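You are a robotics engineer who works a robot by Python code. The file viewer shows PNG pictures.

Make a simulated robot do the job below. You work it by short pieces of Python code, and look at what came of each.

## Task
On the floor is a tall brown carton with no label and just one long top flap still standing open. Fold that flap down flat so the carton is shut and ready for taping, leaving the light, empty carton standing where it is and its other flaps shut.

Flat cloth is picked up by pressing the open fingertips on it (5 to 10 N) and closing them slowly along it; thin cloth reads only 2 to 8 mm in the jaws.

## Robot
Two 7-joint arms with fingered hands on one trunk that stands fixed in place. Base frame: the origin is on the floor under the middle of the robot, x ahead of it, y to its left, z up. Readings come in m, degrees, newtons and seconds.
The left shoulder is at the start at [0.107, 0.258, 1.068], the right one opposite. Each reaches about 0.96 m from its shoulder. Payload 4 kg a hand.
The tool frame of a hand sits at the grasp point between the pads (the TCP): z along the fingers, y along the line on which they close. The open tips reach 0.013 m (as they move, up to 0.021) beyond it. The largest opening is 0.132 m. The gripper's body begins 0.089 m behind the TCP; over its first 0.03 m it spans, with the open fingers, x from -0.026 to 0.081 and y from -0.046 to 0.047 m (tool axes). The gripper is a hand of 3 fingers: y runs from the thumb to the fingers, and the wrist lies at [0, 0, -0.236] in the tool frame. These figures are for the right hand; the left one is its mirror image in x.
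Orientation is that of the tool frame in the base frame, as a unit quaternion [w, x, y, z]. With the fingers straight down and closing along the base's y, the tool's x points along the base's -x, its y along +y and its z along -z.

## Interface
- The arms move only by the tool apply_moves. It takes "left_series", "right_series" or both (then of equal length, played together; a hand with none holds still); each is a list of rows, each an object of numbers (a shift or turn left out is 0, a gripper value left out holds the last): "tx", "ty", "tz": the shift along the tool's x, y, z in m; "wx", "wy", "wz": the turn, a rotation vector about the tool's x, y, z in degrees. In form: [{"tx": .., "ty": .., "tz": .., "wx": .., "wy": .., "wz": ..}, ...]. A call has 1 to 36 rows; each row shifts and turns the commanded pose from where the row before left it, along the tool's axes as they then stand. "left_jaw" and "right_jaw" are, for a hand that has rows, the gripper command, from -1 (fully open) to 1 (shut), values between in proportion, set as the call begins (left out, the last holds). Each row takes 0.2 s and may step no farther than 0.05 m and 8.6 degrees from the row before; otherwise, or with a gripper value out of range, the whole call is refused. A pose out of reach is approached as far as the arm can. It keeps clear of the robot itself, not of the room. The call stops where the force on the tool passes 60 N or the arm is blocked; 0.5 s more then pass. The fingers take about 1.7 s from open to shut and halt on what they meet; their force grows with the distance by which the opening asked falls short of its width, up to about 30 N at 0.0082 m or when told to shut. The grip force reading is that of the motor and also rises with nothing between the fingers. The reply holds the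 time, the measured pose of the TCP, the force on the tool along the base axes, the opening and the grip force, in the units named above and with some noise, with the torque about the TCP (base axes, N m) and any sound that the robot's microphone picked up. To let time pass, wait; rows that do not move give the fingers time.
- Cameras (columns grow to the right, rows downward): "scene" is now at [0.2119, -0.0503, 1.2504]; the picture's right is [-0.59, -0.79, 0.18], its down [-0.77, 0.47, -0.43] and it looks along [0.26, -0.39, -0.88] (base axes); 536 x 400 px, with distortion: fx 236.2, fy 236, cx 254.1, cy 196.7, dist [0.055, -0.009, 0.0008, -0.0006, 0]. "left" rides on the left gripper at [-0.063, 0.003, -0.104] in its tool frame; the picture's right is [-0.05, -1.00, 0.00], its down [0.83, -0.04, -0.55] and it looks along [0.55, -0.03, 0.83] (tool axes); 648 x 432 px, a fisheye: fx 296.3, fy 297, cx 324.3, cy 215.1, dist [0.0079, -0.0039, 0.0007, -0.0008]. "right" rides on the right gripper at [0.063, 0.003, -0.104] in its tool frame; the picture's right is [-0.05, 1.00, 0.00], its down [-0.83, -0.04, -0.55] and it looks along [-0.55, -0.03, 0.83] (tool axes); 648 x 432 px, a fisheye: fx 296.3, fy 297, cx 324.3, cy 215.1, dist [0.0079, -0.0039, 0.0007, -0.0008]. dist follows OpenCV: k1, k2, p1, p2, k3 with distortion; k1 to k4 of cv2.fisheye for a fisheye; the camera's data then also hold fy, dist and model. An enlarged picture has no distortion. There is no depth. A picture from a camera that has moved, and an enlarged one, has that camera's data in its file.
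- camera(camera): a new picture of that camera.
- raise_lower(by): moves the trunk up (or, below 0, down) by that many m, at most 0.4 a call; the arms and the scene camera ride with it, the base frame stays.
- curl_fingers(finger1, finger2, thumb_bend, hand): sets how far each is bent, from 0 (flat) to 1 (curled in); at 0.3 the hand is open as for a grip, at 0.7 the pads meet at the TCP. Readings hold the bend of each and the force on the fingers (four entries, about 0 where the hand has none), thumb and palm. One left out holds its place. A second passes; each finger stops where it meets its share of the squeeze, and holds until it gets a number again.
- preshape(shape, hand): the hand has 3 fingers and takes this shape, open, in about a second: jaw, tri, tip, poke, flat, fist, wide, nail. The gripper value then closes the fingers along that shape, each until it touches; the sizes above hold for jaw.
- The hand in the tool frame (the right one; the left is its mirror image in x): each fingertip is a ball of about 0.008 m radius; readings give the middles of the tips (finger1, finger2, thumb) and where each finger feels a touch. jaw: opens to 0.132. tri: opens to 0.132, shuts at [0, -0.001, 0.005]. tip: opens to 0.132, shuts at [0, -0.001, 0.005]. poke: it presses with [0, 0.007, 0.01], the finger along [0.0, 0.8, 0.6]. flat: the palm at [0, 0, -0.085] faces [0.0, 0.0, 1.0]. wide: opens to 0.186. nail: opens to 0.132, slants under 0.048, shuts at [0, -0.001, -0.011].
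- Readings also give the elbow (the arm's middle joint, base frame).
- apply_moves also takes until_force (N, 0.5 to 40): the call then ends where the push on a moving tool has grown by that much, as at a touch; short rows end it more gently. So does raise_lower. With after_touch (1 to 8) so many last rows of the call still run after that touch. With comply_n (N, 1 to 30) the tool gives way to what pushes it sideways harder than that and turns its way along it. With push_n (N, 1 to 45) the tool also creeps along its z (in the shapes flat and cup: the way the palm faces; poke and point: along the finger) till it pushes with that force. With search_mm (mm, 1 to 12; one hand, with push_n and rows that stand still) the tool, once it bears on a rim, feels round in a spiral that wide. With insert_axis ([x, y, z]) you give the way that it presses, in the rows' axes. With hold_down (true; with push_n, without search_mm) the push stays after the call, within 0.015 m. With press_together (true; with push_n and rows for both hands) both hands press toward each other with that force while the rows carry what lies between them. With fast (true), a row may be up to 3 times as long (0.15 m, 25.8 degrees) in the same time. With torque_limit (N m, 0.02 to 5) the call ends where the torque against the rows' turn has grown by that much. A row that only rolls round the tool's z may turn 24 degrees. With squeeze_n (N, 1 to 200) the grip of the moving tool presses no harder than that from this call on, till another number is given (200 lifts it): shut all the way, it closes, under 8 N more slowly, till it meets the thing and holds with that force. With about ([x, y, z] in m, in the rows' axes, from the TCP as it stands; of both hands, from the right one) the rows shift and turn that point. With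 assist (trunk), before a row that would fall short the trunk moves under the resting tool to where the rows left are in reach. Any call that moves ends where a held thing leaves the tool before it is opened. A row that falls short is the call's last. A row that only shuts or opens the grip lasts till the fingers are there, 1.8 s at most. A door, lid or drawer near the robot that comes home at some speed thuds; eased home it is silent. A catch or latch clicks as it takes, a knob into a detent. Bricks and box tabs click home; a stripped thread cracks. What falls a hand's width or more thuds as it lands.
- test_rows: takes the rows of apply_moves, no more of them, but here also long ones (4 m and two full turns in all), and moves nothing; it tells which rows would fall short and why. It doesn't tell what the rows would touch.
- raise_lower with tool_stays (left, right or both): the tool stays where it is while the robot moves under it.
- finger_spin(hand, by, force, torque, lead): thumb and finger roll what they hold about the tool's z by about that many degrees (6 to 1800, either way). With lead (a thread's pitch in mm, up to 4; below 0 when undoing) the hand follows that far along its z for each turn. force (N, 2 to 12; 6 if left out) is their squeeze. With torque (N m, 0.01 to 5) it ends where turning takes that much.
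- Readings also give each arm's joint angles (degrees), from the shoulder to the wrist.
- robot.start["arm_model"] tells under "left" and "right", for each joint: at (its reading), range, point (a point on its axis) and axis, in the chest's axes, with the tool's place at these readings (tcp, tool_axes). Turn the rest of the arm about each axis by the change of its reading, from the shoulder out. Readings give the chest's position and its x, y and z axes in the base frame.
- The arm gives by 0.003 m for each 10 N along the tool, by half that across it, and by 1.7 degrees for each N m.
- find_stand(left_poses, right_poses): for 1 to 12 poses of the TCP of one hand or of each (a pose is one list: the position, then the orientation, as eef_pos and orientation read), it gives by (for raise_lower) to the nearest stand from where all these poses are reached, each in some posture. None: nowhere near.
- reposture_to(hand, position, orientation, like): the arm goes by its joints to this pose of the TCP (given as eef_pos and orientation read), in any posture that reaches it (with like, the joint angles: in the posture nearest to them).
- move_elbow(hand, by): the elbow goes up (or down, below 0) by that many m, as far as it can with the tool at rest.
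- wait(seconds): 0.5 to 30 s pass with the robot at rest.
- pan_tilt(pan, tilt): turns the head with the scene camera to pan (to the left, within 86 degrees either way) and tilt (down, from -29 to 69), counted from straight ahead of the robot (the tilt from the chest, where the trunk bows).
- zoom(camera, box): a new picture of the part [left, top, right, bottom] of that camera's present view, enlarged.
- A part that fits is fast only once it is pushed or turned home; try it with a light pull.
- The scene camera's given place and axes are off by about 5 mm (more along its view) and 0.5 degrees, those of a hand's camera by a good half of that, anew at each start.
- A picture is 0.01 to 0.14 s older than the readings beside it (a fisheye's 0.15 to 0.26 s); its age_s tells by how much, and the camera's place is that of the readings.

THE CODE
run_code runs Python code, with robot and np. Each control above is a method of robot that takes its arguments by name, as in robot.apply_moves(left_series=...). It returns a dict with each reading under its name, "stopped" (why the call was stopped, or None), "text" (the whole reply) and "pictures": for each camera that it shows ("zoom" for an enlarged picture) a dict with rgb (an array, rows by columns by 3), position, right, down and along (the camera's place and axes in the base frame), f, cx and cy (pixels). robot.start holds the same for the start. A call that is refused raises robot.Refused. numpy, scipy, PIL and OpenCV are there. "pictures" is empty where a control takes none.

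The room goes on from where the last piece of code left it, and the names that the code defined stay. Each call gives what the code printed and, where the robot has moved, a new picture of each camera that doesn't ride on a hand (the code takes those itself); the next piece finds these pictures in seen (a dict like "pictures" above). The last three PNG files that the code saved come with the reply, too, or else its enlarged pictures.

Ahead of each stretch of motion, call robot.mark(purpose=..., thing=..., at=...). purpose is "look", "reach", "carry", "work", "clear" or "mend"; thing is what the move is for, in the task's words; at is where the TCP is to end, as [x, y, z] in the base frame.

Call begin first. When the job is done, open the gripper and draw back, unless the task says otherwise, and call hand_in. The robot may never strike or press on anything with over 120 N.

Request:
begin()

```text
The code runs in /workdir/runs/start0.
time: 0.0
left_eef_pos: [0.4877, -0.0474, 0.4771]
left_orientation: [-0.001, 0.0, 1.0, 0.001]
left_ft_force: [0.9, 0.4, -0.7]
left_ft_torque: [-0.01, 0.0, 0.01]
left_grip_width: 0.1317
left_grasp_force: 0.1
left_shape: jaw
left_bend: [0.3, 0.3, 0.3]
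left_finger forces: [0.0, 0.1, 0.1, 0.0, 0.0, 0.1]
left_fingertips: [[-0.0119, 0.0744, 0.0046], [0.0123, 0.0735, 0.0055], [-0.0001, -0.0753, 0.004]]
left_joint angles: [25.8, -10.4, -44.8, 76.7, -1.2, -90.1, 135.8]
left_elbow: [0.1787, 0.1751, 0.7464]
right_eef_pos: [0.2814, -0.3053, 0.2921]
right_orientation: [0.0, 0.0, 1.0, 0.001]
right_ft_force: [-0.7, 0.5, -1.1]
right_ft_torque: [0.01, -0.01, 0.03]
right_grip_width: 0.132
right_grasp_force: 0.1
right_shape: jaw
right_bend: [0.3, 0.3, 0.3]
right_finger forces: [0.1, 0.0, 0.1, 0.1, 0.2, 0.0]
right_fingertips: [[0.0121, 0.0741, 0.005], [-0.0126, 0.0742, 0.0047], [-0.0001, -0.0745, 0.0038]]
right_joint angles: [-7.2, 27.2, -30.8, 88.4, 10.4, -53.8, -56.7]
right_elbow: [0.0035, -0.3979, 0.7754]
trunk travel left (down, up): [-0.119, 0.342]
chest position: [0.0718, -0.0024, 1.0792]
chest axes: [[0.9549, 0.0006, -0.2969], [-0.0002, 1.0, 0.0014], [0.2969, -0.0013, 0.9549]]
head pan, tilt: [-37.8, 50.1]
at 0 s; pictures: scene
```

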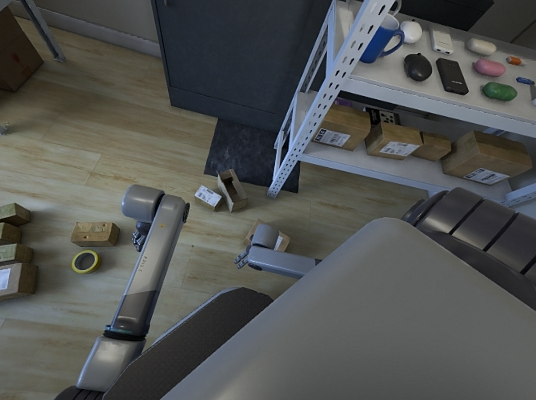

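```python
import numpy as np
from PIL import Image
print(robot.start.keys())
p=robot.start['pictures']['scene']
print({k:v for k,v in p.items() if k!='rgb'})
print(robot.start['arm_model'])
z=robot.zoom(camera='scene',box=[180,150,270,220])
print(z['text'])
print({k:v for k,v in z['pictures']['zoom'].items() if k!='rgb'})
z2=robot.zoom(camera='scene',box=[0,100,320,340])
z3=robot.zoom(camera='scene',box=[215,195,315,290])
```

```text
dict_keys(['stopped', 'text', 'time', 'left_eef_pos', 'left_orientation', 'left_ft_force', 'left_ft_torque', 'left_grip_width', 'left_grasp_force', 'left_shape', 'left_bend', 'left_finger forces', 'left_fingertips', 'left_joint angles', 'left_elbow', 'right_eef_pos', 'right_orientation', 'right_ft_force', 'right_ft_torque', 'right_grip_width', 'right_grasp_force', 'right_shape', 'right_bend', 'right_finger forces', 'right_fingertips', 'right_joint angles', 'right_elbow', 'trunk travel left (down, up)', 'chest position', 'chest axes', 'head pan, tilt', 'pictures', 'arm_model'])
{'position': array([ 0.2119, -0.0503,  1.2504]), 'right': array([-0.5851, -0.7905,  0.1808]), 'down': array([-0.7695,  0.4709, -0.4315]), 'along': array([ 0.256 , -0.3916, -0.8838]), 'f': 236.2, 'cx': 254.1, 'cy': 196.7, 'fy': 236.0, 'dist': array([ 0.055 , -0.009 ,  0.0008, -0.0006,  0.    ]), 'model': 'radial', 'age_s': 0.045}
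{'left': {'at': [25.78, -10.43, -44.83, 76.71, -1.24, -90.11, 135.77], 'range': [[-66.0, 170.0], [-23.0, 147.0], [-147.0, 147.0], [2.0, 144.0], [-164.0, 164.0], [-115.0, 115.0], [-172.0, 172.0]], 'point': [[0.0365, 0.1862, -0.0001], [0.0365, 0.2597, -0.0002], [0.0804, 0.2411, -0.0903], [0.2011, 0.1759, -0.287], [0.2893, 0.09, -0.292], [0.5022, -0.046, -0.2245], [0.5186, -0.0461, -0.277]], 'axis': [[-0.0004, -1.0, 0.0014], [0.8991, 0.0002, 0.4378], [-0.4305, 0.1824, 0.884], [-0.6904, -0.6974, -0.1923], [-0.6648, 0.7164, -0.2116], [-0.6841, -0.6977, -0.2129], [-0.2989, 0.0018, 0.9543]], 'slides': [False, False, False, False, False, False, False], 'tcp': [0.5728, -0.0464, -0.4501], 'tool_axes': [[-0.9543, -0.0002, -0.2989], [0.0003, 1.0, -0.0018], [0.2989, -0.0018, -0.9543]]}, 'right': {'at': [-7.22, 27.22, -30.78, 88.38, 10.36, -53.8, -56.74], 'range': [[-66.0, 170.0], [-23.0, 147.0], [-147.0, 147.0], [2.0, 144.0], [-164.0, 164.0], [-115.0, 115.0], [-172.0, 172.0]], 'point': [[0.0363, -0.1831, 0.0004], [0.0363, -0.2566, 0.0005], [0.0252, -0.3034, -0.0894], [0.0252, -0.398, -0.3097], [0.1188, -0.3603, -0.3804], [0.3607, -0.3031, -0.4615], [0.3772, -0.3032, -0.514]], 'axis': [[-0.0004, -1.0, 0.0014], [-0.9925, 0.0006, 0.1225], [-0.1091, -0.4585, -0.882], [0.5557, -0.7638, 0.3284], [0.8208, 0.4411, -0.363], [0.5228, -0.8361, 0.1661], [0.2991, -0.0026, -0.9542]], 'slides': [False, False, False, False, False, False, False], 'tcp': [0.4314, -0.3037, -0.687], 'tool_axes': [[-0.9542, -0.0001, -0.2991], [0.0006, 1.0, -0.0025], [0.2991, -0.0026, -0.9542]]}}
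5.65 times; it has an f, cx and cy of its own
{'position': array([ 0.2119, -0.0503,  1.2504]), 'right': array([-0.5851, -0.7905,  0.1808]), 'down': array([-0.7695,  0.4709, -0.4315]), 'along': array([ 0.256 , -0.3916, -0.8838]), 'f': 1335.5, 'cx': 431.2, 'cy': 263.7, 'age_s': 0.045}
at 0 s; pictures: 002_zoom.png, 003_zoom.png, 004_zoom.png
```

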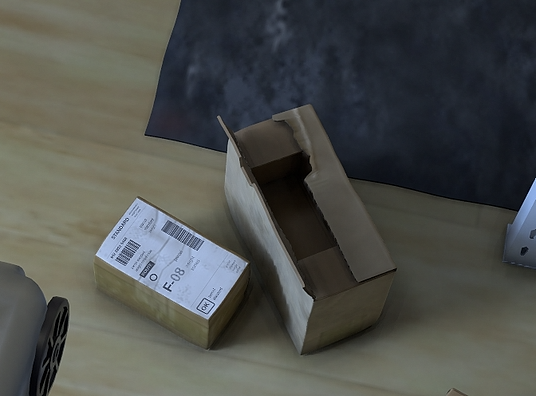

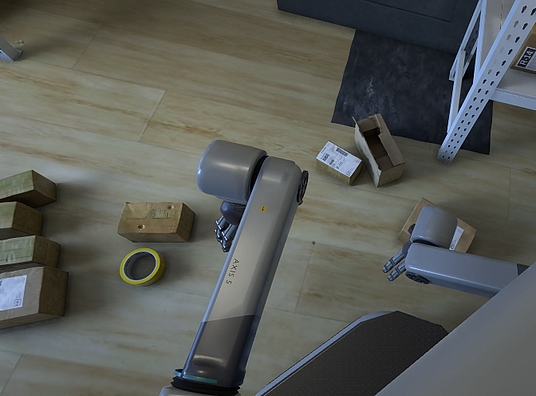

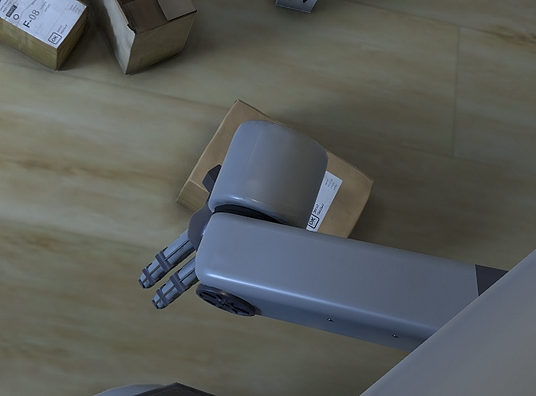

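```python
import cv2
def save(p,name,s=1):
    im=Image.fromarray(p['rgb'].astype(np.uint8))
    if s!=1: im=im.resize((int(im.width*s),int(im.height*s)),Image.LANCZOS)
    im.save(name)
def info(p): return {k:v for k,v in p.items() if k!='rgb'}
L0=robot.camera(camera='left')['pictures']['left']
R0=robot.camera(camera='right')['pictures']['right']
S0=robot.zoom(camera='scene',box=[195,160,265,220])['pictures']['zoom']
print(info(L0),info(R0),info(S0))
save(L0,'L0.png',2);save(R0,'R0.png',2);save(S0,'S0.png',2)
```

```text
{'position': array([ 0.5515, -0.0439,  0.5812]), 'right': array([ 5.100e-02, -9.987e-01,  8.000e-04]), 'down': array([-0.8299, -0.0419,  0.5563]), 'along': array([-0.5556, -0.029 , -0.831 ]), 'f': 296.3, 'cx': 324.3, 'cy': 215.1, 'fy': 297.0, 'dist': array([ 0.0079, -0.0039,  0.0007, -0.0008]), 'model': 'fisheye', 'age_s': 0.207} {'position': array([ 0.2188, -0.3017,  0.3972]), 'right': array([5.100e-02, 9.987e-01, 5.000e-04]), 'down': array([ 0.831 , -0.0427,  0.5546]), 'along': array([ 0.5539, -0.0279, -0.8321]), 'f': 296.3, 'cx': 324.3, 'cy': 215.1, 'fy': 297.0, 'dist': array([ 0.0079, -0.0039,  0.0007, -0.0008]), 'model': 'fisheye', 'age_s': 0.241} {'position': array([ 0.2119, -0.0503,  1.2504]), 'right': array([-0.5851, -0.7905,  0.1808]), 'down': array([-0.7695,  0.4709, -0.4315]), 'along': array([ 0.256 , -0.3916, -0.8838]), 'f': 1557.8, 'cx': 426.2, 'cy': 241.7, 'age_s': 0.045}
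at 0 s; pictures: L0.png, R0.png, S0.png
```

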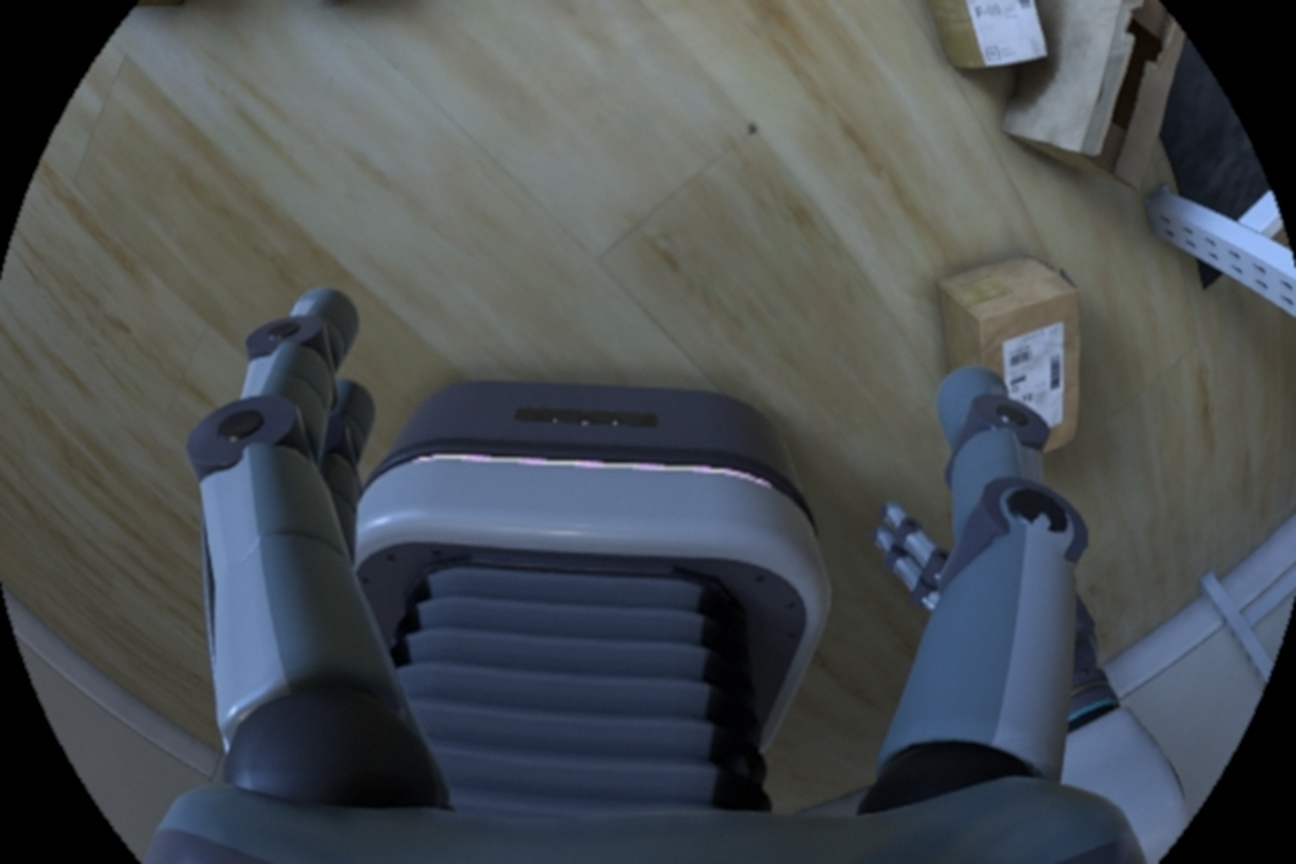

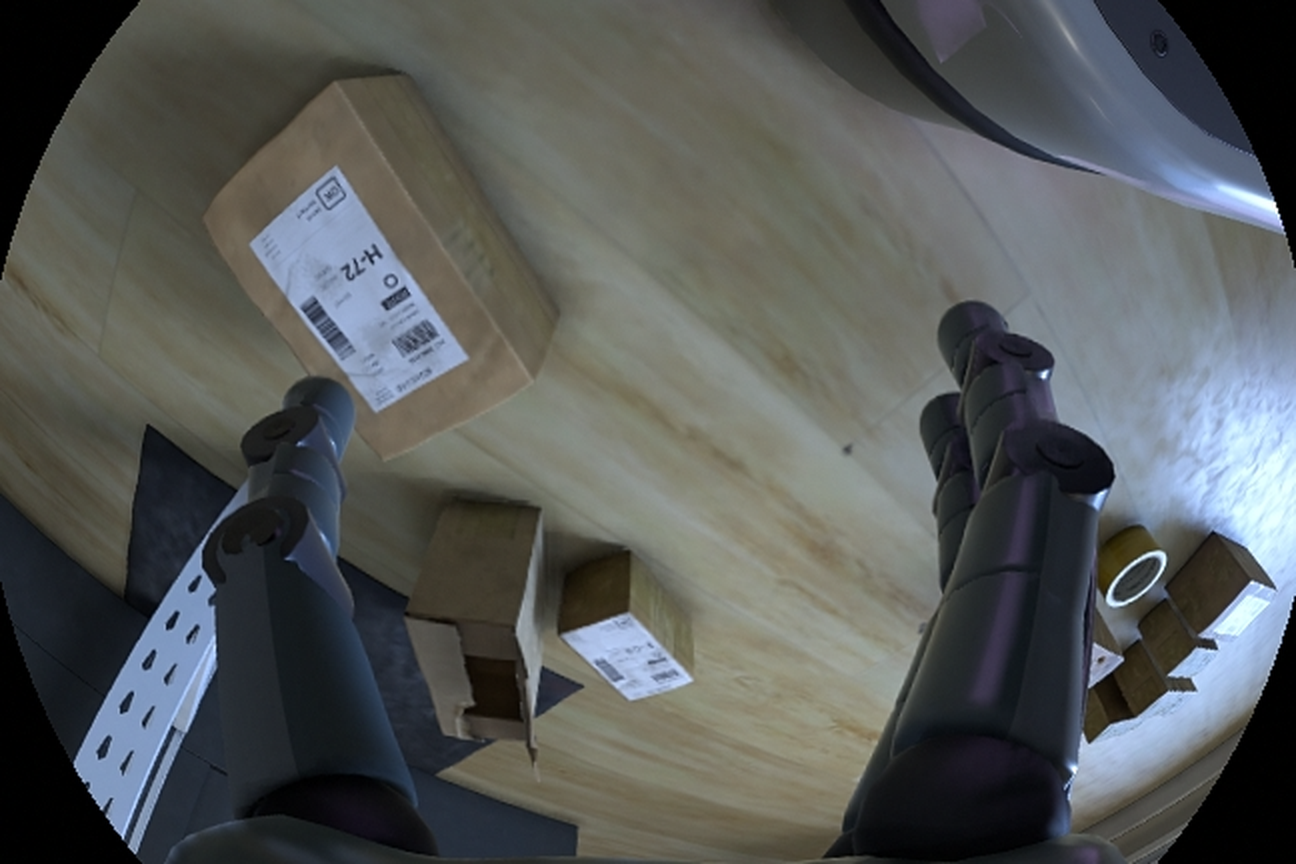

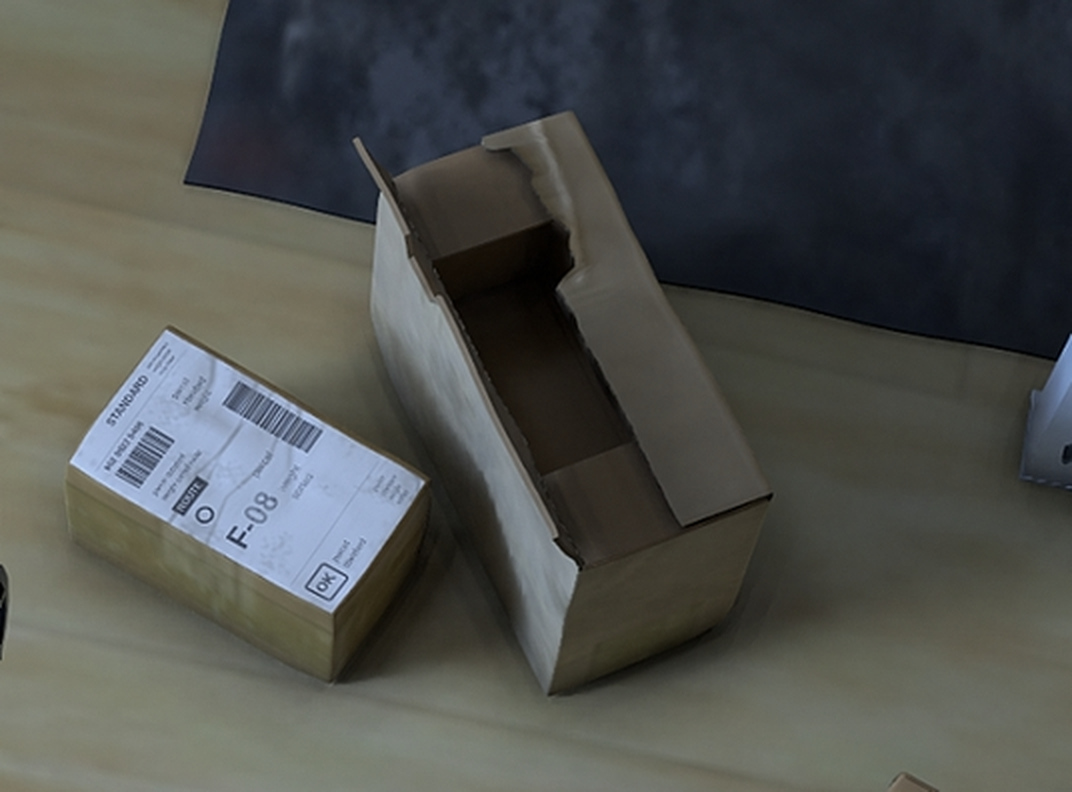

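```python
RZ=robot.zoom(camera='right',box=[180,235,300,400])['pictures']['zoom']
LZ=robot.zoom(camera='left',box=[480,0,600,105])['pictures']['zoom']
print(info(RZ),RZ['rgb'].shape,info(LZ),LZ['rgb'].shape)
save(RZ,'RZ.png',2);save(LZ,'LZ.png',2)
```

```text
{'position': array([ 0.2188, -0.3017,  0.3972]), 'right': array([5.100e-02, 9.987e-01, 5.000e-04]), 'down': array([ 0.831 , -0.0427,  0.5546]), 'along': array([ 0.5539, -0.0279, -0.8321]), 'f': 895.3, 'cx': 637.6, 'cy': -60.6, 'age_s': 0.241} (648, 648, 3) {'position': array([ 0.5515, -0.0439,  0.5812]), 'right': array([ 5.100e-02, -9.987e-01,  8.000e-04]), 'down': array([-0.8299, -0.0419,  0.5563]), 'along': array([-0.5556, -0.029 , -0.831 ]), 'f': 378.0, 'cx': -162.8, 'cy': 810.4, 'age_s': 0.207} (648, 648, 3)
at 0 s; pictures: RZ.png, LZ.png
```

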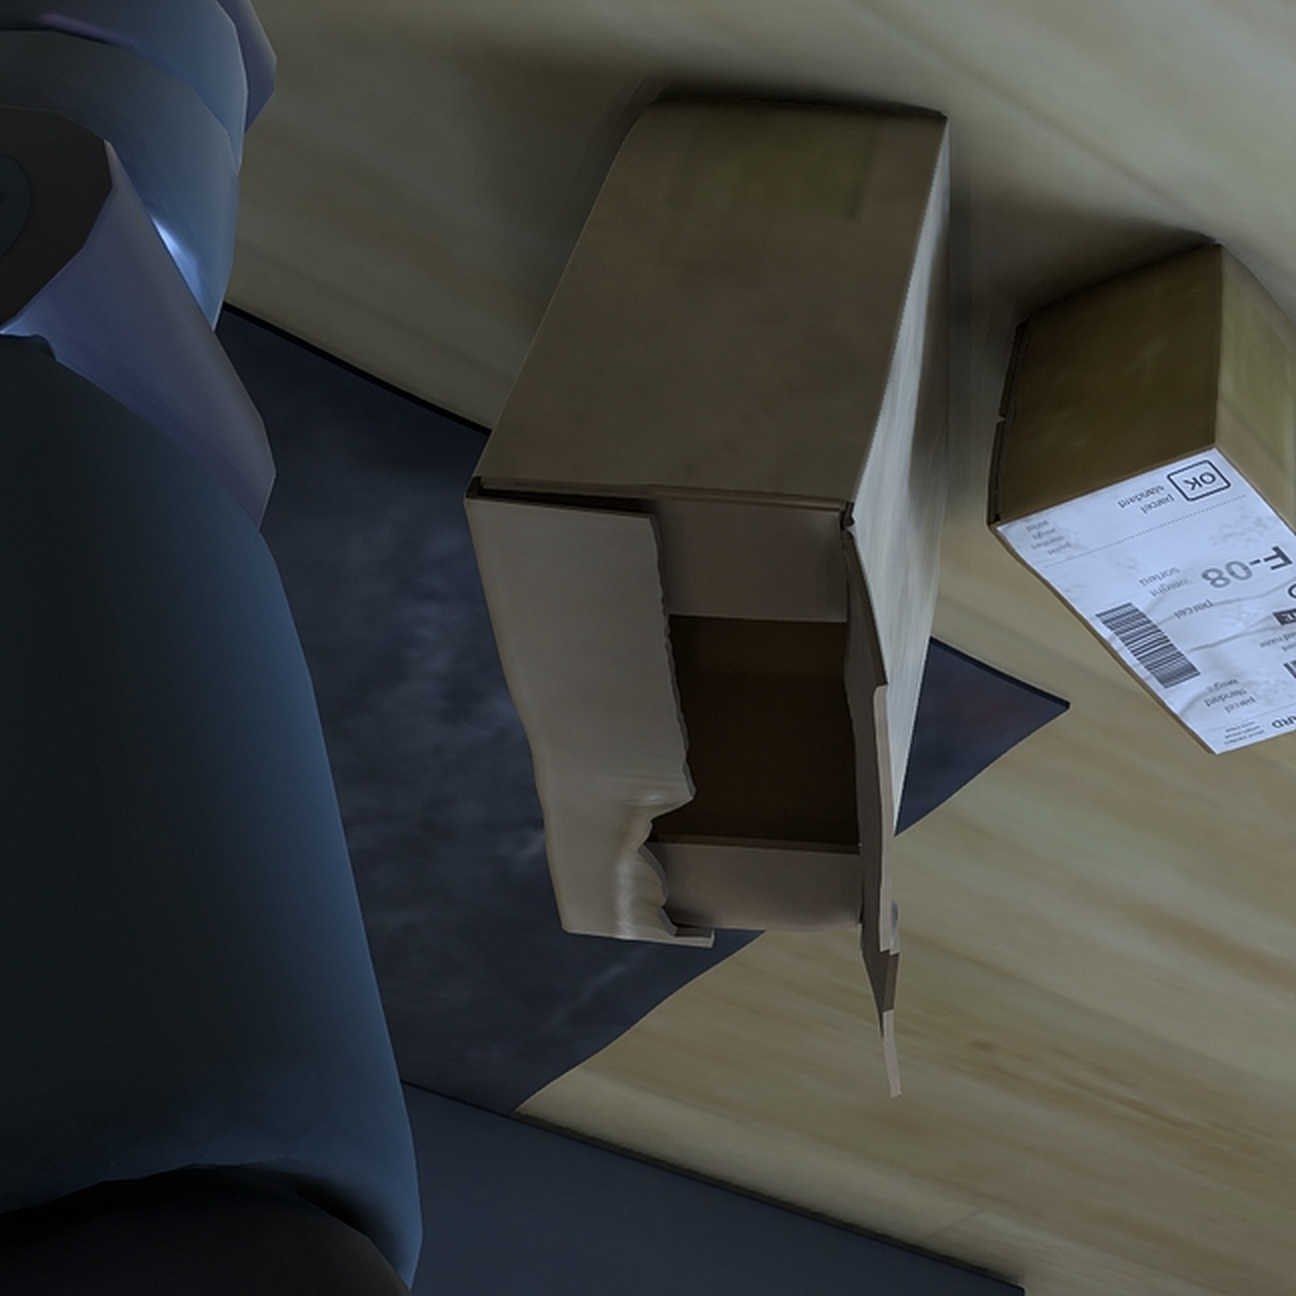

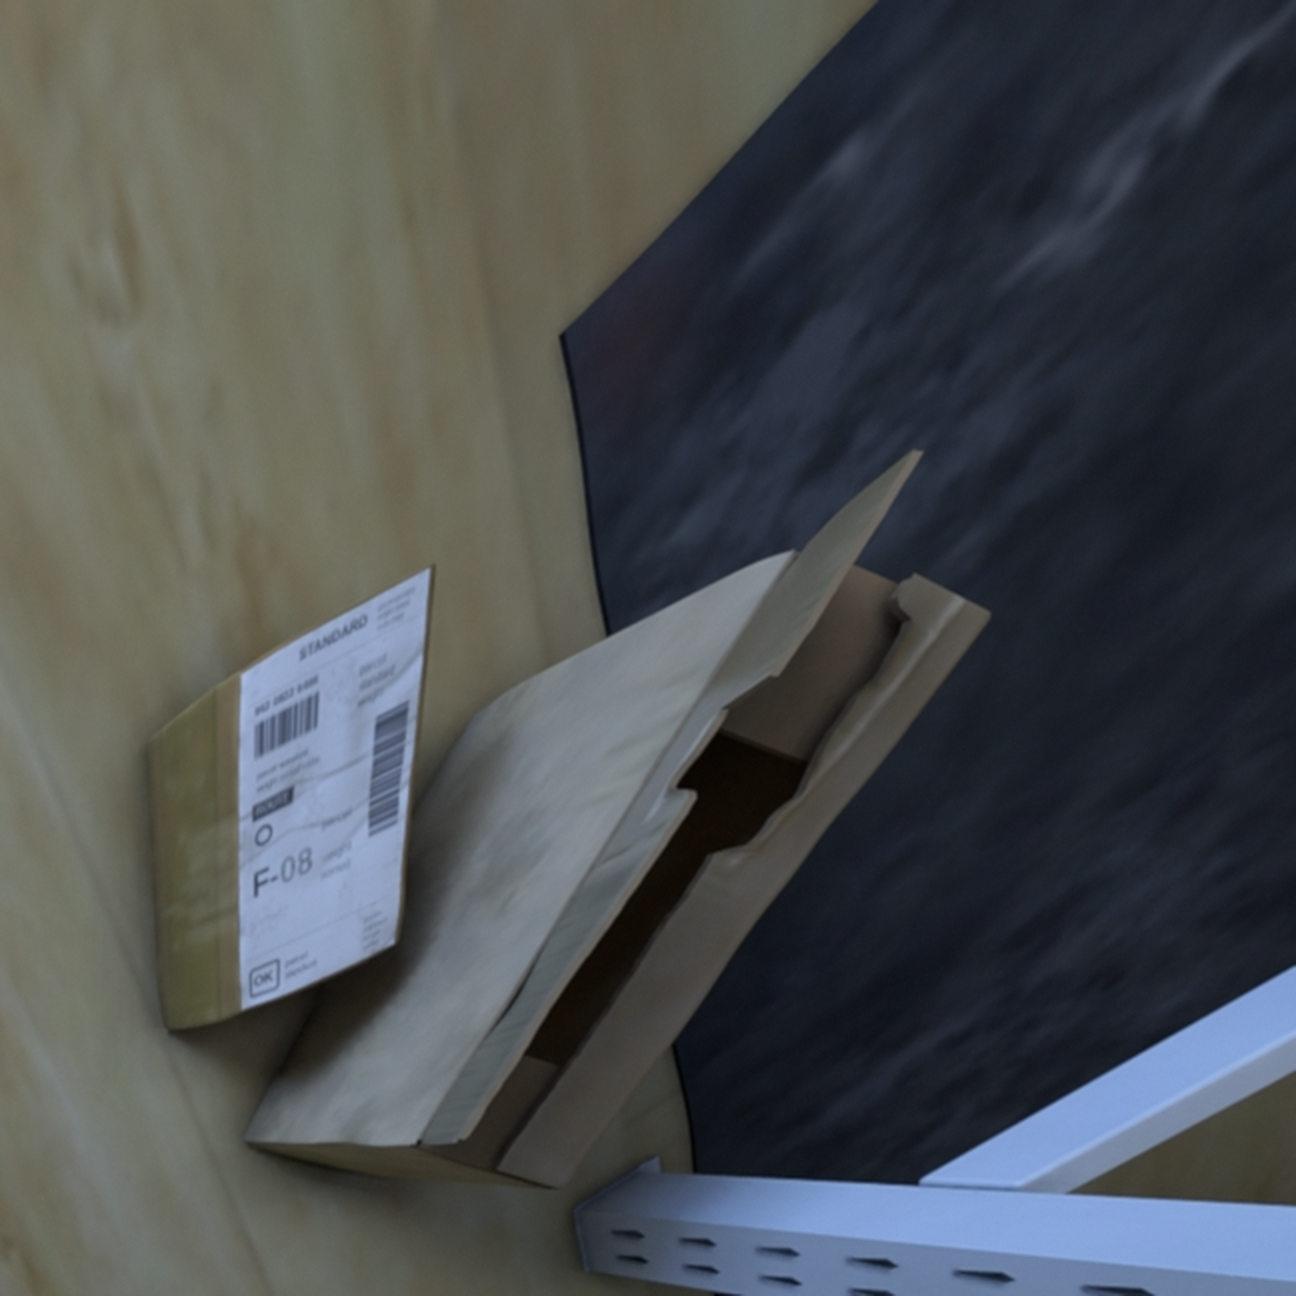

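```python
def ray(p,uv,s=1):
    u,v=(np.array(uv,float)+0.5)/s-0.5
    if p.get('model')=='fisheye':
        K=np.array([[p['f'],0,p['cx']],[0,p['fy'],p['cy']],[0,0,1]])
        x,y=cv2.fisheye.undistortPoints(np.array([[[u,v]]]),K,np.array(p['dist']))[0,0]
    elif p.get('model')=='radial':
        K=np.array([[p['f'],0,p['cx']],[0,p['fy'],p['cy']],[0,0,1]])
        x,y=cv2.undistortPoints(np.array([[[u,v]]]),K,np.array(p['dist']))[0,0]
    else:
        x=(u-p['cx'])/p['f'];y=(v-p['cy'])/p['f']
    d=x*p['right']+y*p['down']+p['along']
    return np.array(p['position']),d/np.linalg.norm(d)
def tri(rs):
    A=np.zeros((3,3));b=np.zeros(3)
    for o,d in rs:
        M=np.eye(3)-np.outer(d,d);A+=M;b+=M@o
    X=np.linalg.solve(A,b)
    return X,[round(float(np.linalg.norm(np.cross(X-o,d)))*1000,1) for o,d in rs]
def onz(r,z):
    o,d=r;return o+d*(z-o[2])/d[2]
pts={'A':[(582,568),(848,508),(420,1143)],'B':[(770,497),(472,490),(556,1187)],'C':[(572,112),(565,931),(990,612)],
'D':[(392,180),(863,922),(797,551)],'E':[(556,538),(881,686),(463,1140)],'F':[(357,139),(896,1096),(918,451)],
'G':[(551,694),(947,117),(247,1139)],'H':[(684,526),(652,516),(498,1168)],'I':[(483,143),(712,945),(914,574)],
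'mat':[(185,183),(1069,705),(561,335)],'boxOKtop':[(333,613),(1215,447),(241,1010)],'boxOKbot':[(331,682),(1220,245),(168,1030)],
'box2':[(429,480),(996,526),(396,944)],'box3':[(168,327),(1216,754),(433,566)],
'notch1':[(436,298),(888,950),(692,792)],'notch2':[(409,236),(888,1012),(778,674)]}
P={}
for k,v in pts.items():
    X,e=tri([ray(p,uv,2) for p,uv in zip((S0,RZ,LZ),v)]);P[k]=X
    X2,e2=tri([ray(p,uv,2) for p,uv in zip((RZ,LZ),v[1:])])
    print(k,X.round(4),e,X2.round(4),e2)
print('post foot',onz(ray(S0,(1022,480),2),0),onz(ray(LZ,(577,1212),2),0))
```

```text
A [ 0.5609 -0.4219  0.1346] [7.8, 4.5, 4.4] [ 0.5591 -0.4161  0.1364] [0.7, 0.7]
B [ 0.5466 -0.5039  0.1357] [7.2, 4.0, 5.6] [ 0.5443 -0.4966  0.1386] [1.9, 1.9]
C [ 0.7362 -0.5347  0.1379] [8.5, 5.2, 6.2] [ 0.7318 -0.5259  0.1411] [2.2, 2.2]
D [ 0.7475 -0.453   0.1332] [9.1, 5.4, 5.5] [ 0.7435 -0.4455  0.1358] [1.3, 1.3]
E [ 0.5626 -0.406   0.1775] [7.8, 3.9, 5.3] [ 0.5606 -0.4003  0.1789] [1.5, 1.5]
F [ 0.7494 -0.4354  0.1772] [8.8, 5.0, 5.8] [ 0.7456 -0.4283  0.1792] [1.8, 1.8]
G [ 0.5599 -0.4203  0.0014] [9.9, 5.4, 5.3] [ 0.5577 -0.4136  0.0041] [0.5, 0.5]
H [ 0.553  -0.4641  0.1401] [8.3, 4.8, 5.4] [ 0.5508 -0.4569  0.1426] [1.3, 1.3]
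I [ 0.7408 -0.4929  0.1413] [8.3, 5.1, 5.2] [ 0.7373 -0.4854  0.1438] [1.5, 1.5]
mat [ 0.8545 -0.4185  0.0025] [10.5, 5.5, 6.5] [ 0.8489 -0.4109  0.006 ] [1.5, 1.5]
boxOKtop [ 0.6142 -0.3425  0.0783] [9.7, 4.3, 6.2] [ 0.6123 -0.3368  0.0794] [1.6, 1.6]
boxOKbot [ 0.6115 -0.3433  0.0069] [9.8, 4.8, 5.4] [ 0.6092 -0.3378  0.0081] [0.6, 0.6]
box2 [ 0.6439 -0.4073  0.0788] [9.9, 5.3, 5.8] [ 0.6409 -0.4004  0.0812] [1.0, 1.0]
box3 [ 0.7584 -0.3532  0.0805] [10.2, 5.3, 5.8] [ 0.7551 -0.3469  0.0823] [1.0, 1.0]
notch1 [ 0.6733 -0.4239  0.1765] [8.0, 4.3, 5.6] [ 0.6706 -0.4176  0.1782] [1.9, 1.9]
notch2 [ 0.7017 -0.4291  0.1781] [8.3, 4.9, 5.1] [ 0.6989 -0.4226  0.1799] [1.4, 1.4]
post foot [ 0.53429917 -0.6731674   0.        ] [ 0.52815678 -0.65941555  0.        ]
at 0 s; pictures: none, as the robot has not moved
```

```python
from scipy.spatial.transform import Rotation as Rot
def q2R(q): return Rot.from_quat([q[1],q[2],q[3],q[0]]).as_matrix()
def R2q(R):
    x,y,z,w=Rot.from_matrix(R).as_quat();return [float(w),float(x),float(y),float(z)]
st=robot.start
Rt=q2R(st['right_orientation']);pt=np.array(st['right_eef_pos'])
def tool_pt(uv,x):
    o,d=ray(R0,uv,2);o=Rt.T@(o-pt);d=Rt.T@d
    return (o+d*(x-o[0])/d[0]).round(4)
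for n,uv,x in [('thumb tip',(320,408),0),('t j3',(280,430),0.01),('t j2',(258,530),0.011),('t j1',(340,820),0.012),('f tip',(972,335),0.012),('f j3',(1015,350),0.022),('f j2',(1060,455),0.023),('f j1',(965,815),0.024)]:
    print(n,tool_pt(uv,x))
A=np.array([0.559,-0.4165,0.136]);D=np.array([0.7435,-0.446,0.136])
u=(D-A)/np.linalg.norm(D-A);Z=np.array([0,0,1.]);w=np.cross(Z,u)
print(u,w)
def ori(pitch,roll):
    R=np.column_stack([-u,w,-Z])
    R=Rot.from_rotvec(-w*np.radians(pitch)).as_matrix()@R
    R=Rot.from_rotvec(u*np.radians(roll)).as_matrix()@R
    return R
print(ori(30,20).round(2))
for pitch in (0,15,30,45):
  for roll in (-20,0,20):
    p=A+u*0.075-w*0.035+Z*0.01
    r=robot.find_stand(right_poses=[list(map(float,p))+R2q(ori(pitch,roll))])
    print(pitch,roll,r['text'])
S=robot.start['pictures']['scene']
z=robot.zoom(camera='scene',box=[250,0,536,220])
```

```text
thumb tip [ 0.     -0.0793  0.0048]
t j3 [ 0.01   -0.072  -0.0204]
t j2 [ 0.011  -0.0585 -0.0503]
t j1 [ 0.012  -0.027  -0.0907]
f tip [0.012  0.0722 0.0034]
f j3 [ 0.022   0.0646 -0.0239]
f j2 [ 0.023   0.0533 -0.055 ]
f j1 [ 0.024   0.0227 -0.0944]
[ 0.98745733 -0.15788613  0.        ] [ 0.15788613  0.98745733 -0.        ]
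[[-0.83  0.15  0.54]
 [ 0.31  0.93  0.21]
 [-0.47  0.34 -0.81]]
0 -20 by: None
0 0 by: None
0 20 by: None
15 -20 by: None
15 0 by: None
15 20 by: None
30 -20 by: None
30 0 by: None
30 20 by: None
45 -20 by: None
45 0 by: None
45 20 by: None
at 0 s; pictures: scene, 022_zoom.png
```

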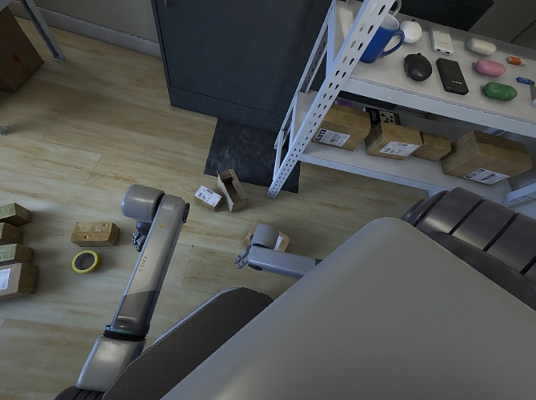

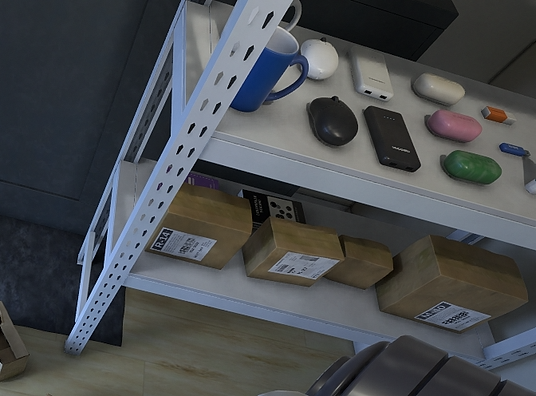

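```python
print(r)
print(robot.find_stand(right_poses=[list(st['right_eef_pos'])+list(st['right_orientation'])]))
for s in (0.0,0.03,0.06):
  for zz in (0.01,0.04,0.08):
    out=[]
    for pitch in (0,15,30,45):
      for roll in (-20,0,20):
        p=A+u*s-w*0.02+Z*zz
        r=robot.find_stand(right_poses=[list(map(float,p))+R2q(ori(pitch,roll))])
        out.append((pitch,roll,r.get('by')))
    print(s,zz,[o for o in out if o[2] is not None])
```

```text
{'stopped': None, 'text': 'by: None', 'by': None, 'pictures': {}}
{'stopped': None, 'text': 'by: 0.0', 'by': 0.0, 'pictures': {}}
0.0 0.01 [(15, -20, -0.1), (15, 0, -0.1), (30, -20, -0.1), (30, 0, -0.1), (45, -20, -0.1), (45, 0, -0.1)]
0.0 0.04 [(0, -20, -0.1), (0, 0, -0.1), (15, -20, -0.1), (15, 0, -0.1), (15, 20, -0.1), (30, -20, -0.1), (30, 0, -0.1), (30, 20, -0.1), (45, -20, -0.1), (45, 0, -0.1), (45, 20, -0.1)]
0.0 0.08 [(0, -20, -0.1), (0, 0, -0.1), (0, 20, -0.1), (15, -20, -0.1), (15, 0, -0.1), (15, 20, -0.1), (30, -20, -0.1), (30, 0, -0.1), (30, 20, -0.1), (45, -20, -0.1), (45, 0, -0.1), (45, 20, -0.1)]
0.03 0.01 [(15, 0, -0.1), (30, -20, -0.1), (30, 0, -0.1)]
0.03 0.04 [(15, -20, -0.1), (15, 0, -0.1), (30, -20, -0.1), (30, 0, -0.1), (30, 20, -0.1), (45, -20, -0.1), (45, 0, -0.1), (45, 20, -0.1)]
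0.03 0.08 [(0, -20, -0.1), (0, 0, -0.1), (15, -20, -0.1), (15, 0, -0.1), (15, 20, -0.1), (30, -20, -0.1), (30, 0, -0.1), (30, 20, -0.1), (45, -20, -0.1), (45, 0, -0.1), (45, 20, -0.1)]
0.06 0.01 []
0.06 0.04 [(15, -20, -0.1), (15, 0, -0.1), (30, -20, -0.1), (30, 0, -0.1), (45, -20, -0.1), (45, 0, -0.1)]
0.06 0.08 [(0, -20, -0.1), (0, 0, -0.1), (15, -20, -0.1), (15, 0, -0.1), (15, 20, -0.1), (30, -20, -0.1), (30, 0, -0.1), (30, 20, -0.1), (45, -20, -0.1), (45, 0, -0.1), (45, 20, -0.1)]
at 0 s; pictures: scene
```

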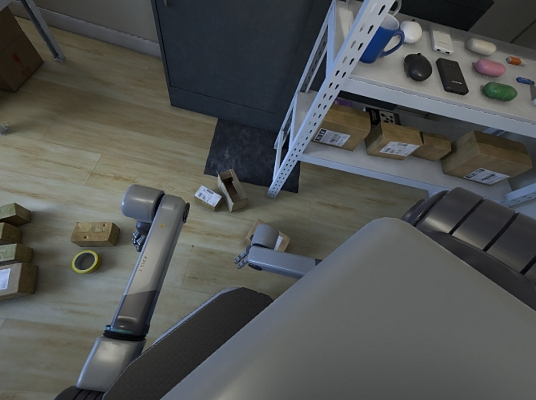

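```python
SZ=z['pictures']['zoom']
def onvert(r,xy):
    o,d=r;t=((np.array(xy)-o[:2])@d[:2])/(d[:2]@d[:2]);return o+d*t
foot=onz(ray(SZ,(72,352)),0);print(foot)
for a,b in [((128,277),(370,335)),((210,140),(530,222))]:
    X=onvert(ray(SZ,a),foot[:2]+np.array([-0.02,0]));print(X.round(3),onz(ray(SZ,b),X[2]).round(3))
print('H72',[tri([ray(R0,a,2),ray(L0,b,2)]) for a,b in [((533,381),(979,321)),((386,460),(1079,287))]])
from scipy.spatial.transform import Slerp
def cur(r,h='right'): return np.array(r[h+'_eef_pos']),q2R(r[h+'_orientation'])
def rows_from(p0,R0_,poses):
    rows=[]
    for p,R in poses:
        t=R0_.T@(p-p0);rv=np.degrees(Rot.from_matrix(R0_.T@R).as_rotvec())
        rows.append(dict(tx=float(t[0]),ty=float(t[1]),tz=float(t[2]),wx=float(rv[0]),wy=float(rv[1]),wz=float(rv[2])))
        p0,R0_=p,R
    return rows
def line(p0,Ra,p1,Rb,n,ease=True):
    sl=Slerp([0,1],Rot.from_matrix([Ra,Rb]));out=[]
    for i in range(1,n+1):
        t=i/n
        if ease: t=0.5*t+0.5*(3*t*t-2*t**3)
        out.append((p0+(p1-p0)*t,sl(min(t,1)).as_matrix()))
    return out
p0,Ra=cur(st)
pre=A+u*(-0.005)-w*0.015;pre[2]=0.355
Rpre=ori(30,14)
rows=rows_from(p0,Ra,line(p0,Ra,pre,Rpre,9))
print(pre,robot.test_rows(right_series=rows)['text'])
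# boundary of the reach at by=-0.1
for pitch in (20,25,30,35,40,45):
  o=[]
  for roll in (0,10,20):
    lo,hi=-0.04,0.08
    for _ in range(7):
        m=(lo+hi)/2
        ok=robot.find_stand(right_poses=[list(map(float,A+u*0.025-w*0.015+Z*m))+R2q(ori(pitch,roll))])['by'] is not None
        if ok: hi=m
        else: lo=m
    o.append(round(hi+A[2],3))
  print(pitch,o)
```

```text
[ 0.52031584 -0.69501335  0.        ]
[ 0.491 -0.699  0.456] [ 0.043 -1.146  0.456]
[ 0.494 -0.698  0.829] [ 0.082 -1.134  0.829]
H72 [(array([ 0.37528717, -0.37382348,  0.10356225]), [2.5, 2.5]), (array([ 0.42779869, -0.48523561,  0.1038339 ]), [0.8, 0.8])]
[ 0.55169442 -0.43052243  0.355     ] every row is in reach
right fingertips at the last pose, as now bent (base frame): [[0.555, -0.355, 0.365], [0.575, -0.361, 0.376], [0.542, -0.501, 0.336]]
20 [np.float64(0.135), np.float64(0.148), np.float64(0.168)]
25 [np.float64(0.132), np.float64(0.143), np.float64(0.163)]
30 [np.float64(0.131), np.float64(0.142), np.float64(0.161)]
35 [np.float64(0.134), np.float64(0.143), np.float64(0.161)]
40 [np.float64(0.138), np.float64(0.147), np.float64(0.163)]
45 [np.float64(0.145), np.float64(0.153), np.float64(0.167)]
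at 0 s; pictures: scene
```

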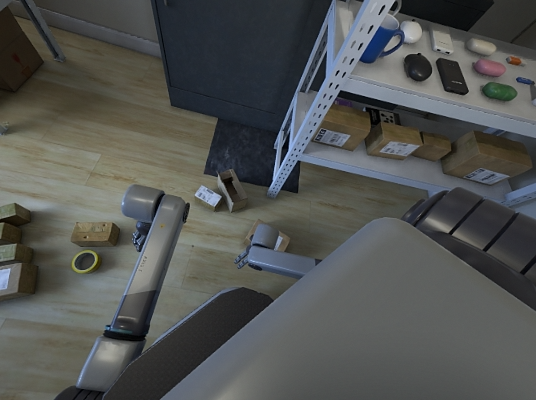

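```python
pre=A+u*(0.0)-w*0.027;pre[2]=0.345
Rpre=ori(29,20)
rows=rows_from(p0,Ra,line(p0,Ra,pre,Rpre,9))
t=robot.test_rows(right_series=rows)['text'];print(t)
assert t.startswith('every row')
robot.mark(purpose='reach',thing='open long flap of the tall brown carton',at=[float(pre[0]),float(pre[1]),float(pre[2]-0.119)])
r=robot.apply_moves(right_series=rows,squeeze_n=8)
print(r['text'])
assert r['stopped'] is None
r=robot.raise_lower(by=-0.119)
print(r['text'])
R1=robot.camera(camera='right')['pictures']['right'];save(R1,'R1.png',2)
```

```text
every row is in reach
right fingertips at the last pose, as now bent (base frame): [[0.558, -0.369, 0.363], [0.578, -0.376, 0.374], [0.545, -0.511, 0.318]]
time: 3.0
left_eef_pos: [0.4874, -0.0473, 0.4773]
left_orientation: [-0.001, 0.0, 1.0, 0.001]
left_ft_force: [0.4, -0.3, -0.9]
left_ft_torque: [-0.02, 0.02, 0.0]
left_grip_width: 0.1317
left_grasp_force: 0.0
left_shape: jaw
left_bend: [0.3, 0.3, 0.3]
left_finger forces: [0.0, 0.0, 0.0, 0.0, 0.0, 0.0]
left_fingertips: [[-0.0119, 0.0744, 0.0046], [0.0123, 0.0735, 0.0055], [-0.0001, -0.0753, 0.004]]
left_joint angles: [25.7, -10.4, -44.8, 76.9, -1.3, -90.2, 135.8]
left_elbow: [0.1755, 0.1738, 0.746]
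right_eef_pos: [0.5553, -0.4425, 0.3468]
right_orientation: [0.259, 0.12, 0.947, 0.148]
right_ft_force: [-0.3, -1.6, 0.1]
right_ft_torque: [-0.01, -0.05, 0.03]
right_grip_width: 0.132
right_grasp_force: 0.0
right_shape: jaw
right_bend: [0.3, 0.3, 0.3]
right_finger forces: [0.0, 0.0, 0.1, 0.0, 0.1, 0.0]
right_fingertips: [[0.0121, 0.0741, 0.005], [-0.0126, 0.0742, 0.0047], [-0.0001, -0.0745, 0.0038]]
right_joint angles: [16.8, 36.6, -26.2, 68.3, 60.2, -24.3, -84.6]
right_elbow: [0.1337, -0.4507, 0.7871]
right joints allow a turn about the tool's z of: [350.0, -210.0]
trunk travel left (down, up): [-0.119, 0.342]
chest position: [0.0738, -0.0023, 1.0793]
chest axes: [[0.9548, 0.0006, -0.2973], [0.0, 1.0, 0.002], [0.2973, -0.0019, 0.9548]]
head pan, tilt: [-37.8, 50.1]
time: 3.9
left_eef_pos: [0.4866, -0.0467, 0.4621]
left_orientation: [0.0, 0.0, 1.0, 0.001]
left_ft_force: [-0.4, 0.2, -0.7]
left_ft_torque: [0.0, -0.02, 0.0]
left_grip_width: 0.1317
left_grasp_force: 0.0
left_shape: jaw
left_bend: [0.3, 0.3, 0.3]
left_finger forces: [0.0, 0.1, 0.0, 0.1, 0.0, 0.0]
left_fingertips: [[-0.0119, 0.0744, 0.0046], [0.0123, 0.0735, 0.0055], [-0.0001, -0.0753, 0.004]]
left_joint angles: [25.7, -10.2, -45.0, 79.1, -2.2, -91.1, 135.8]
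left_elbow: [0.1746, 0.1743, 0.7247]
left hand out of reach, approached as far as the arm can: row 1 (row 1: the arm would meet the robot's body; short by 0.103 m and 0.0 degrees)
right_eef_pos: [0.5533, -0.4412, 0.3319]
right_orientation: [0.259, 0.12, 0.947, 0.148]
right_ft_force: [-0.2, 0.7, 0.4]
right_ft_torque: [-0.02, -0.04, 0.01]
right_grip_width: 0.132
right_grasp_force: 0.1
right_shape: jaw
right_bend: [0.3, 0.3, 0.3]
right_finger forces: [0.0, 0.0, 0.0, 0.1, 0.1, 0.1]
right_fingertips: [[0.0121, 0.0741, 0.005], [-0.0126, 0.0742, 0.0047], [-0.0001, -0.0745, 0.0038]]
right_joint angles: [15.7, 37.0, -24.4, 71.1, 58.2, -24.7, -83.2]
right_elbow: [0.1285, -0.4512, 0.7665]
trunk travel left (down, up): [-0.104, 0.358]
chest position: [0.0813, -0.0024, 1.0617]
chest axes: [[0.9465, 0.0006, -0.3226], [0.0, 1.0, 0.0019], [0.3226, -0.0018, 0.9465]]
head pan, tilt: [-37.8, 50.1]
at 4 s; pictures: scene, R1.png
```

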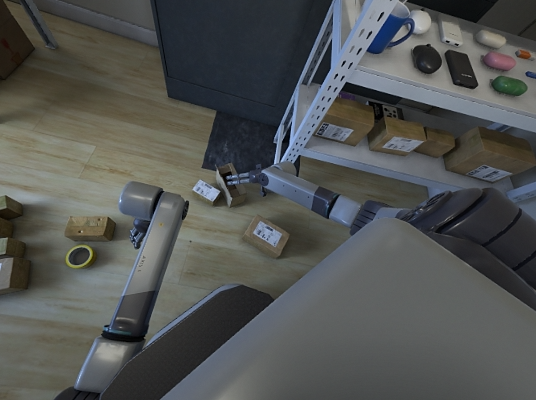

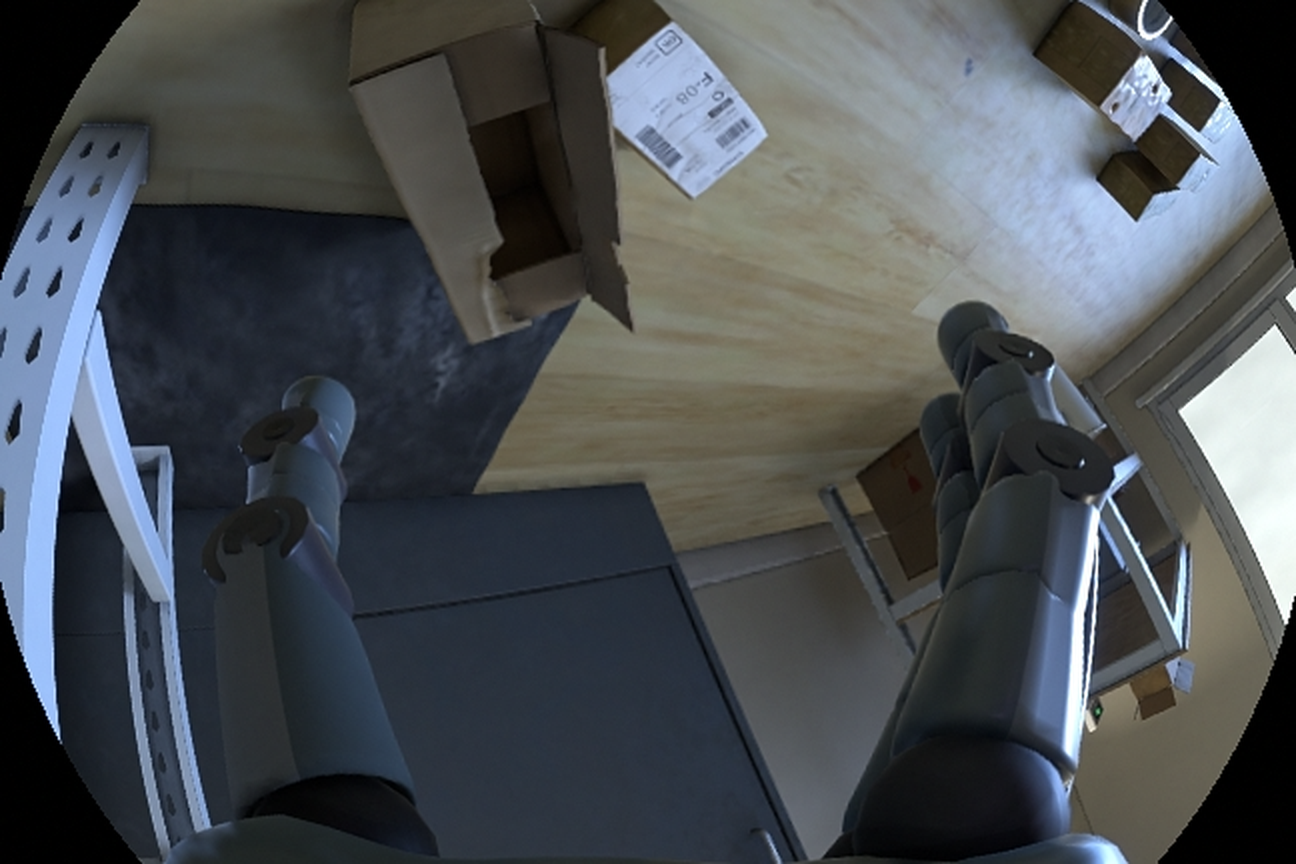

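```python
pl,Rl=cur(r,'left')
pl1=np.array([0.50,0.15,pl[2]+0.02])
rowsL=rows_from(pl,Rl,line(pl,Rl,pl1,Rl,6))
t=robot.test_rows(left_series=rowsL)['text'];print(t)
assert t.startswith('every row')
robot.mark(purpose='mend',thing='idle left arm, out of the way of the trunk',at=[float(x) for x in pl1])
r=robot.apply_moves(left_series=rowsL)
def show(r,keys=('stopped','right_eef_pos','right_orientation','right_ft_force','right_ft_torque','right_bend','right_finger forces','right_fingertips','right_joint angles','right_elbow','trunk travel left (down, up)')):
    for k in keys: print(k,r.get(k))
    for l in r['text'].split('\n'):
        if any(s in l for s in('reach','sound','touch','hear','short')): print('>>',l)
print(r['stopped'],r['left_eef_pos'],r['left_elbow'],r['left_joint angles'],r['trunk travel left (down, up)'])
assert r['stopped'] is None
robot.mark(purpose='reach',thing='open long flap of the tall brown carton',at=[0.553,-0.441,0.228])
r=robot.raise_lower(by=float(r['trunk travel left (down, up)'][0]))
print(r['text'])
R2=robot.camera(camera='right')['pictures']['right'];save(R2,'R2.png',2)
```

```text
left hand would fall short: row 1, 2, 3, 4, 5, 6 (row 1: the arm would meet the robot's body; short by 0.019 m and 0.0 degrees; another posture of the arm reaches the last pose; with assist the robot looks for a place from which the rows are in reach)
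left fingertips at the last pose, as now bent (base frame): [[0.512, 0.224, 0.477], [0.488, 0.224, 0.477], [0.5, 0.075, 0.478]]
Traceback (most recent call last):
  File "code9", line 5, in <module>
    assert t.startswith('every row')
           ~~~~~~~~~~~~^^^^^^^^^^^^^
AssertionError
at 4 s; pictures: scene
```

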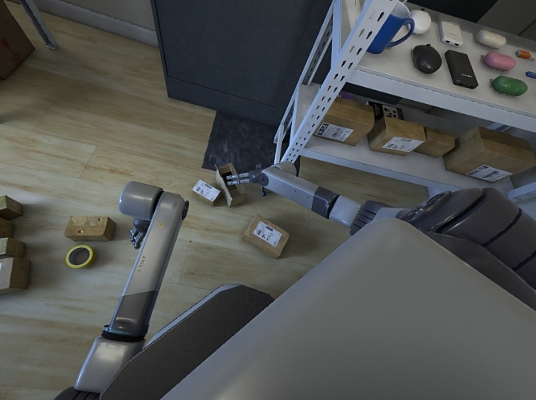

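```python
for d in [(0.06,0,0),(0.1,0.1,0),(0.1,0.05,0.05),(0,0,0.05),(0,0.1,0),(0.05,0.1,-0.02),(0.05,0.05,0),(0.0,0.0,-0.03),(0.08,0,0.08),(0.03,0,0),(0,0.03,0),(0,-0.03,0),(-0.03,0,0)]:
    rowsL=rows_from(pl,Rl,line(pl,Rl,pl+np.array(d),Rl,4))
    print(d,robot.test_rows(left_series=rowsL)['text'].split('\n')[0])
```

```text
(0.06, 0, 0) every row is in reach
(0.1, 0.1, 0) every row is in reach
(0.1, 0.05, 0.05) every row is in reach
(0, 0, 0.05) left hand would fall short: row 3, 4 (row 3: the arm would meet the robot's body; short by 0.015 m and 0.0 degrees; another posture of the arm reaches the last pose; with assist the robot looks for a place from which the rows are in reach)
(0, 0.1, 0) left hand would fall short: row 1, 2, 3, 4 (row 1: the arm would meet the robot's body; short by 0.015 m and 0.0 degrees; another posture of the arm reaches the last pose; with assist the robot looks for a place from which the rows are in reach)
(0.05, 0.1, -0.02) left hand would fall short: row 2 (row 2: the arm would meet the robot's body; short by 0.014 m and 0.0 degrees; another posture of the arm reaches the last pose; with assist the robot looks for a place from which the rows are in reach)
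(0.05, 0.05, 0) every row is in reach
(0.0, 0.0, -0.03) every row is in reach
(0.08, 0, 0.08) every row is in reach
(0.03, 0, 0) every row is in reach
(0, 0.03, 0) left hand would fall short: row 2, 3, 4 (row 2: the arm would meet the robot's body; short by 0.009 m and 0.0 degrees; another posture of the arm reaches the last pose; with assist the robot looks for a place from which the rows are in reach)
(0, -0.03, 0) every row is in reach
(-0.03, 0, 0) left hand would fall short: row 2, 3, 4 (row 2: the arm would meet the robot's body; short by 0.009 m and 0.0 degrees; another posture of the arm reaches the last pose; with assist the robot looks for a place from which the rows are in reach)
at 4 s; pictures: scene
```

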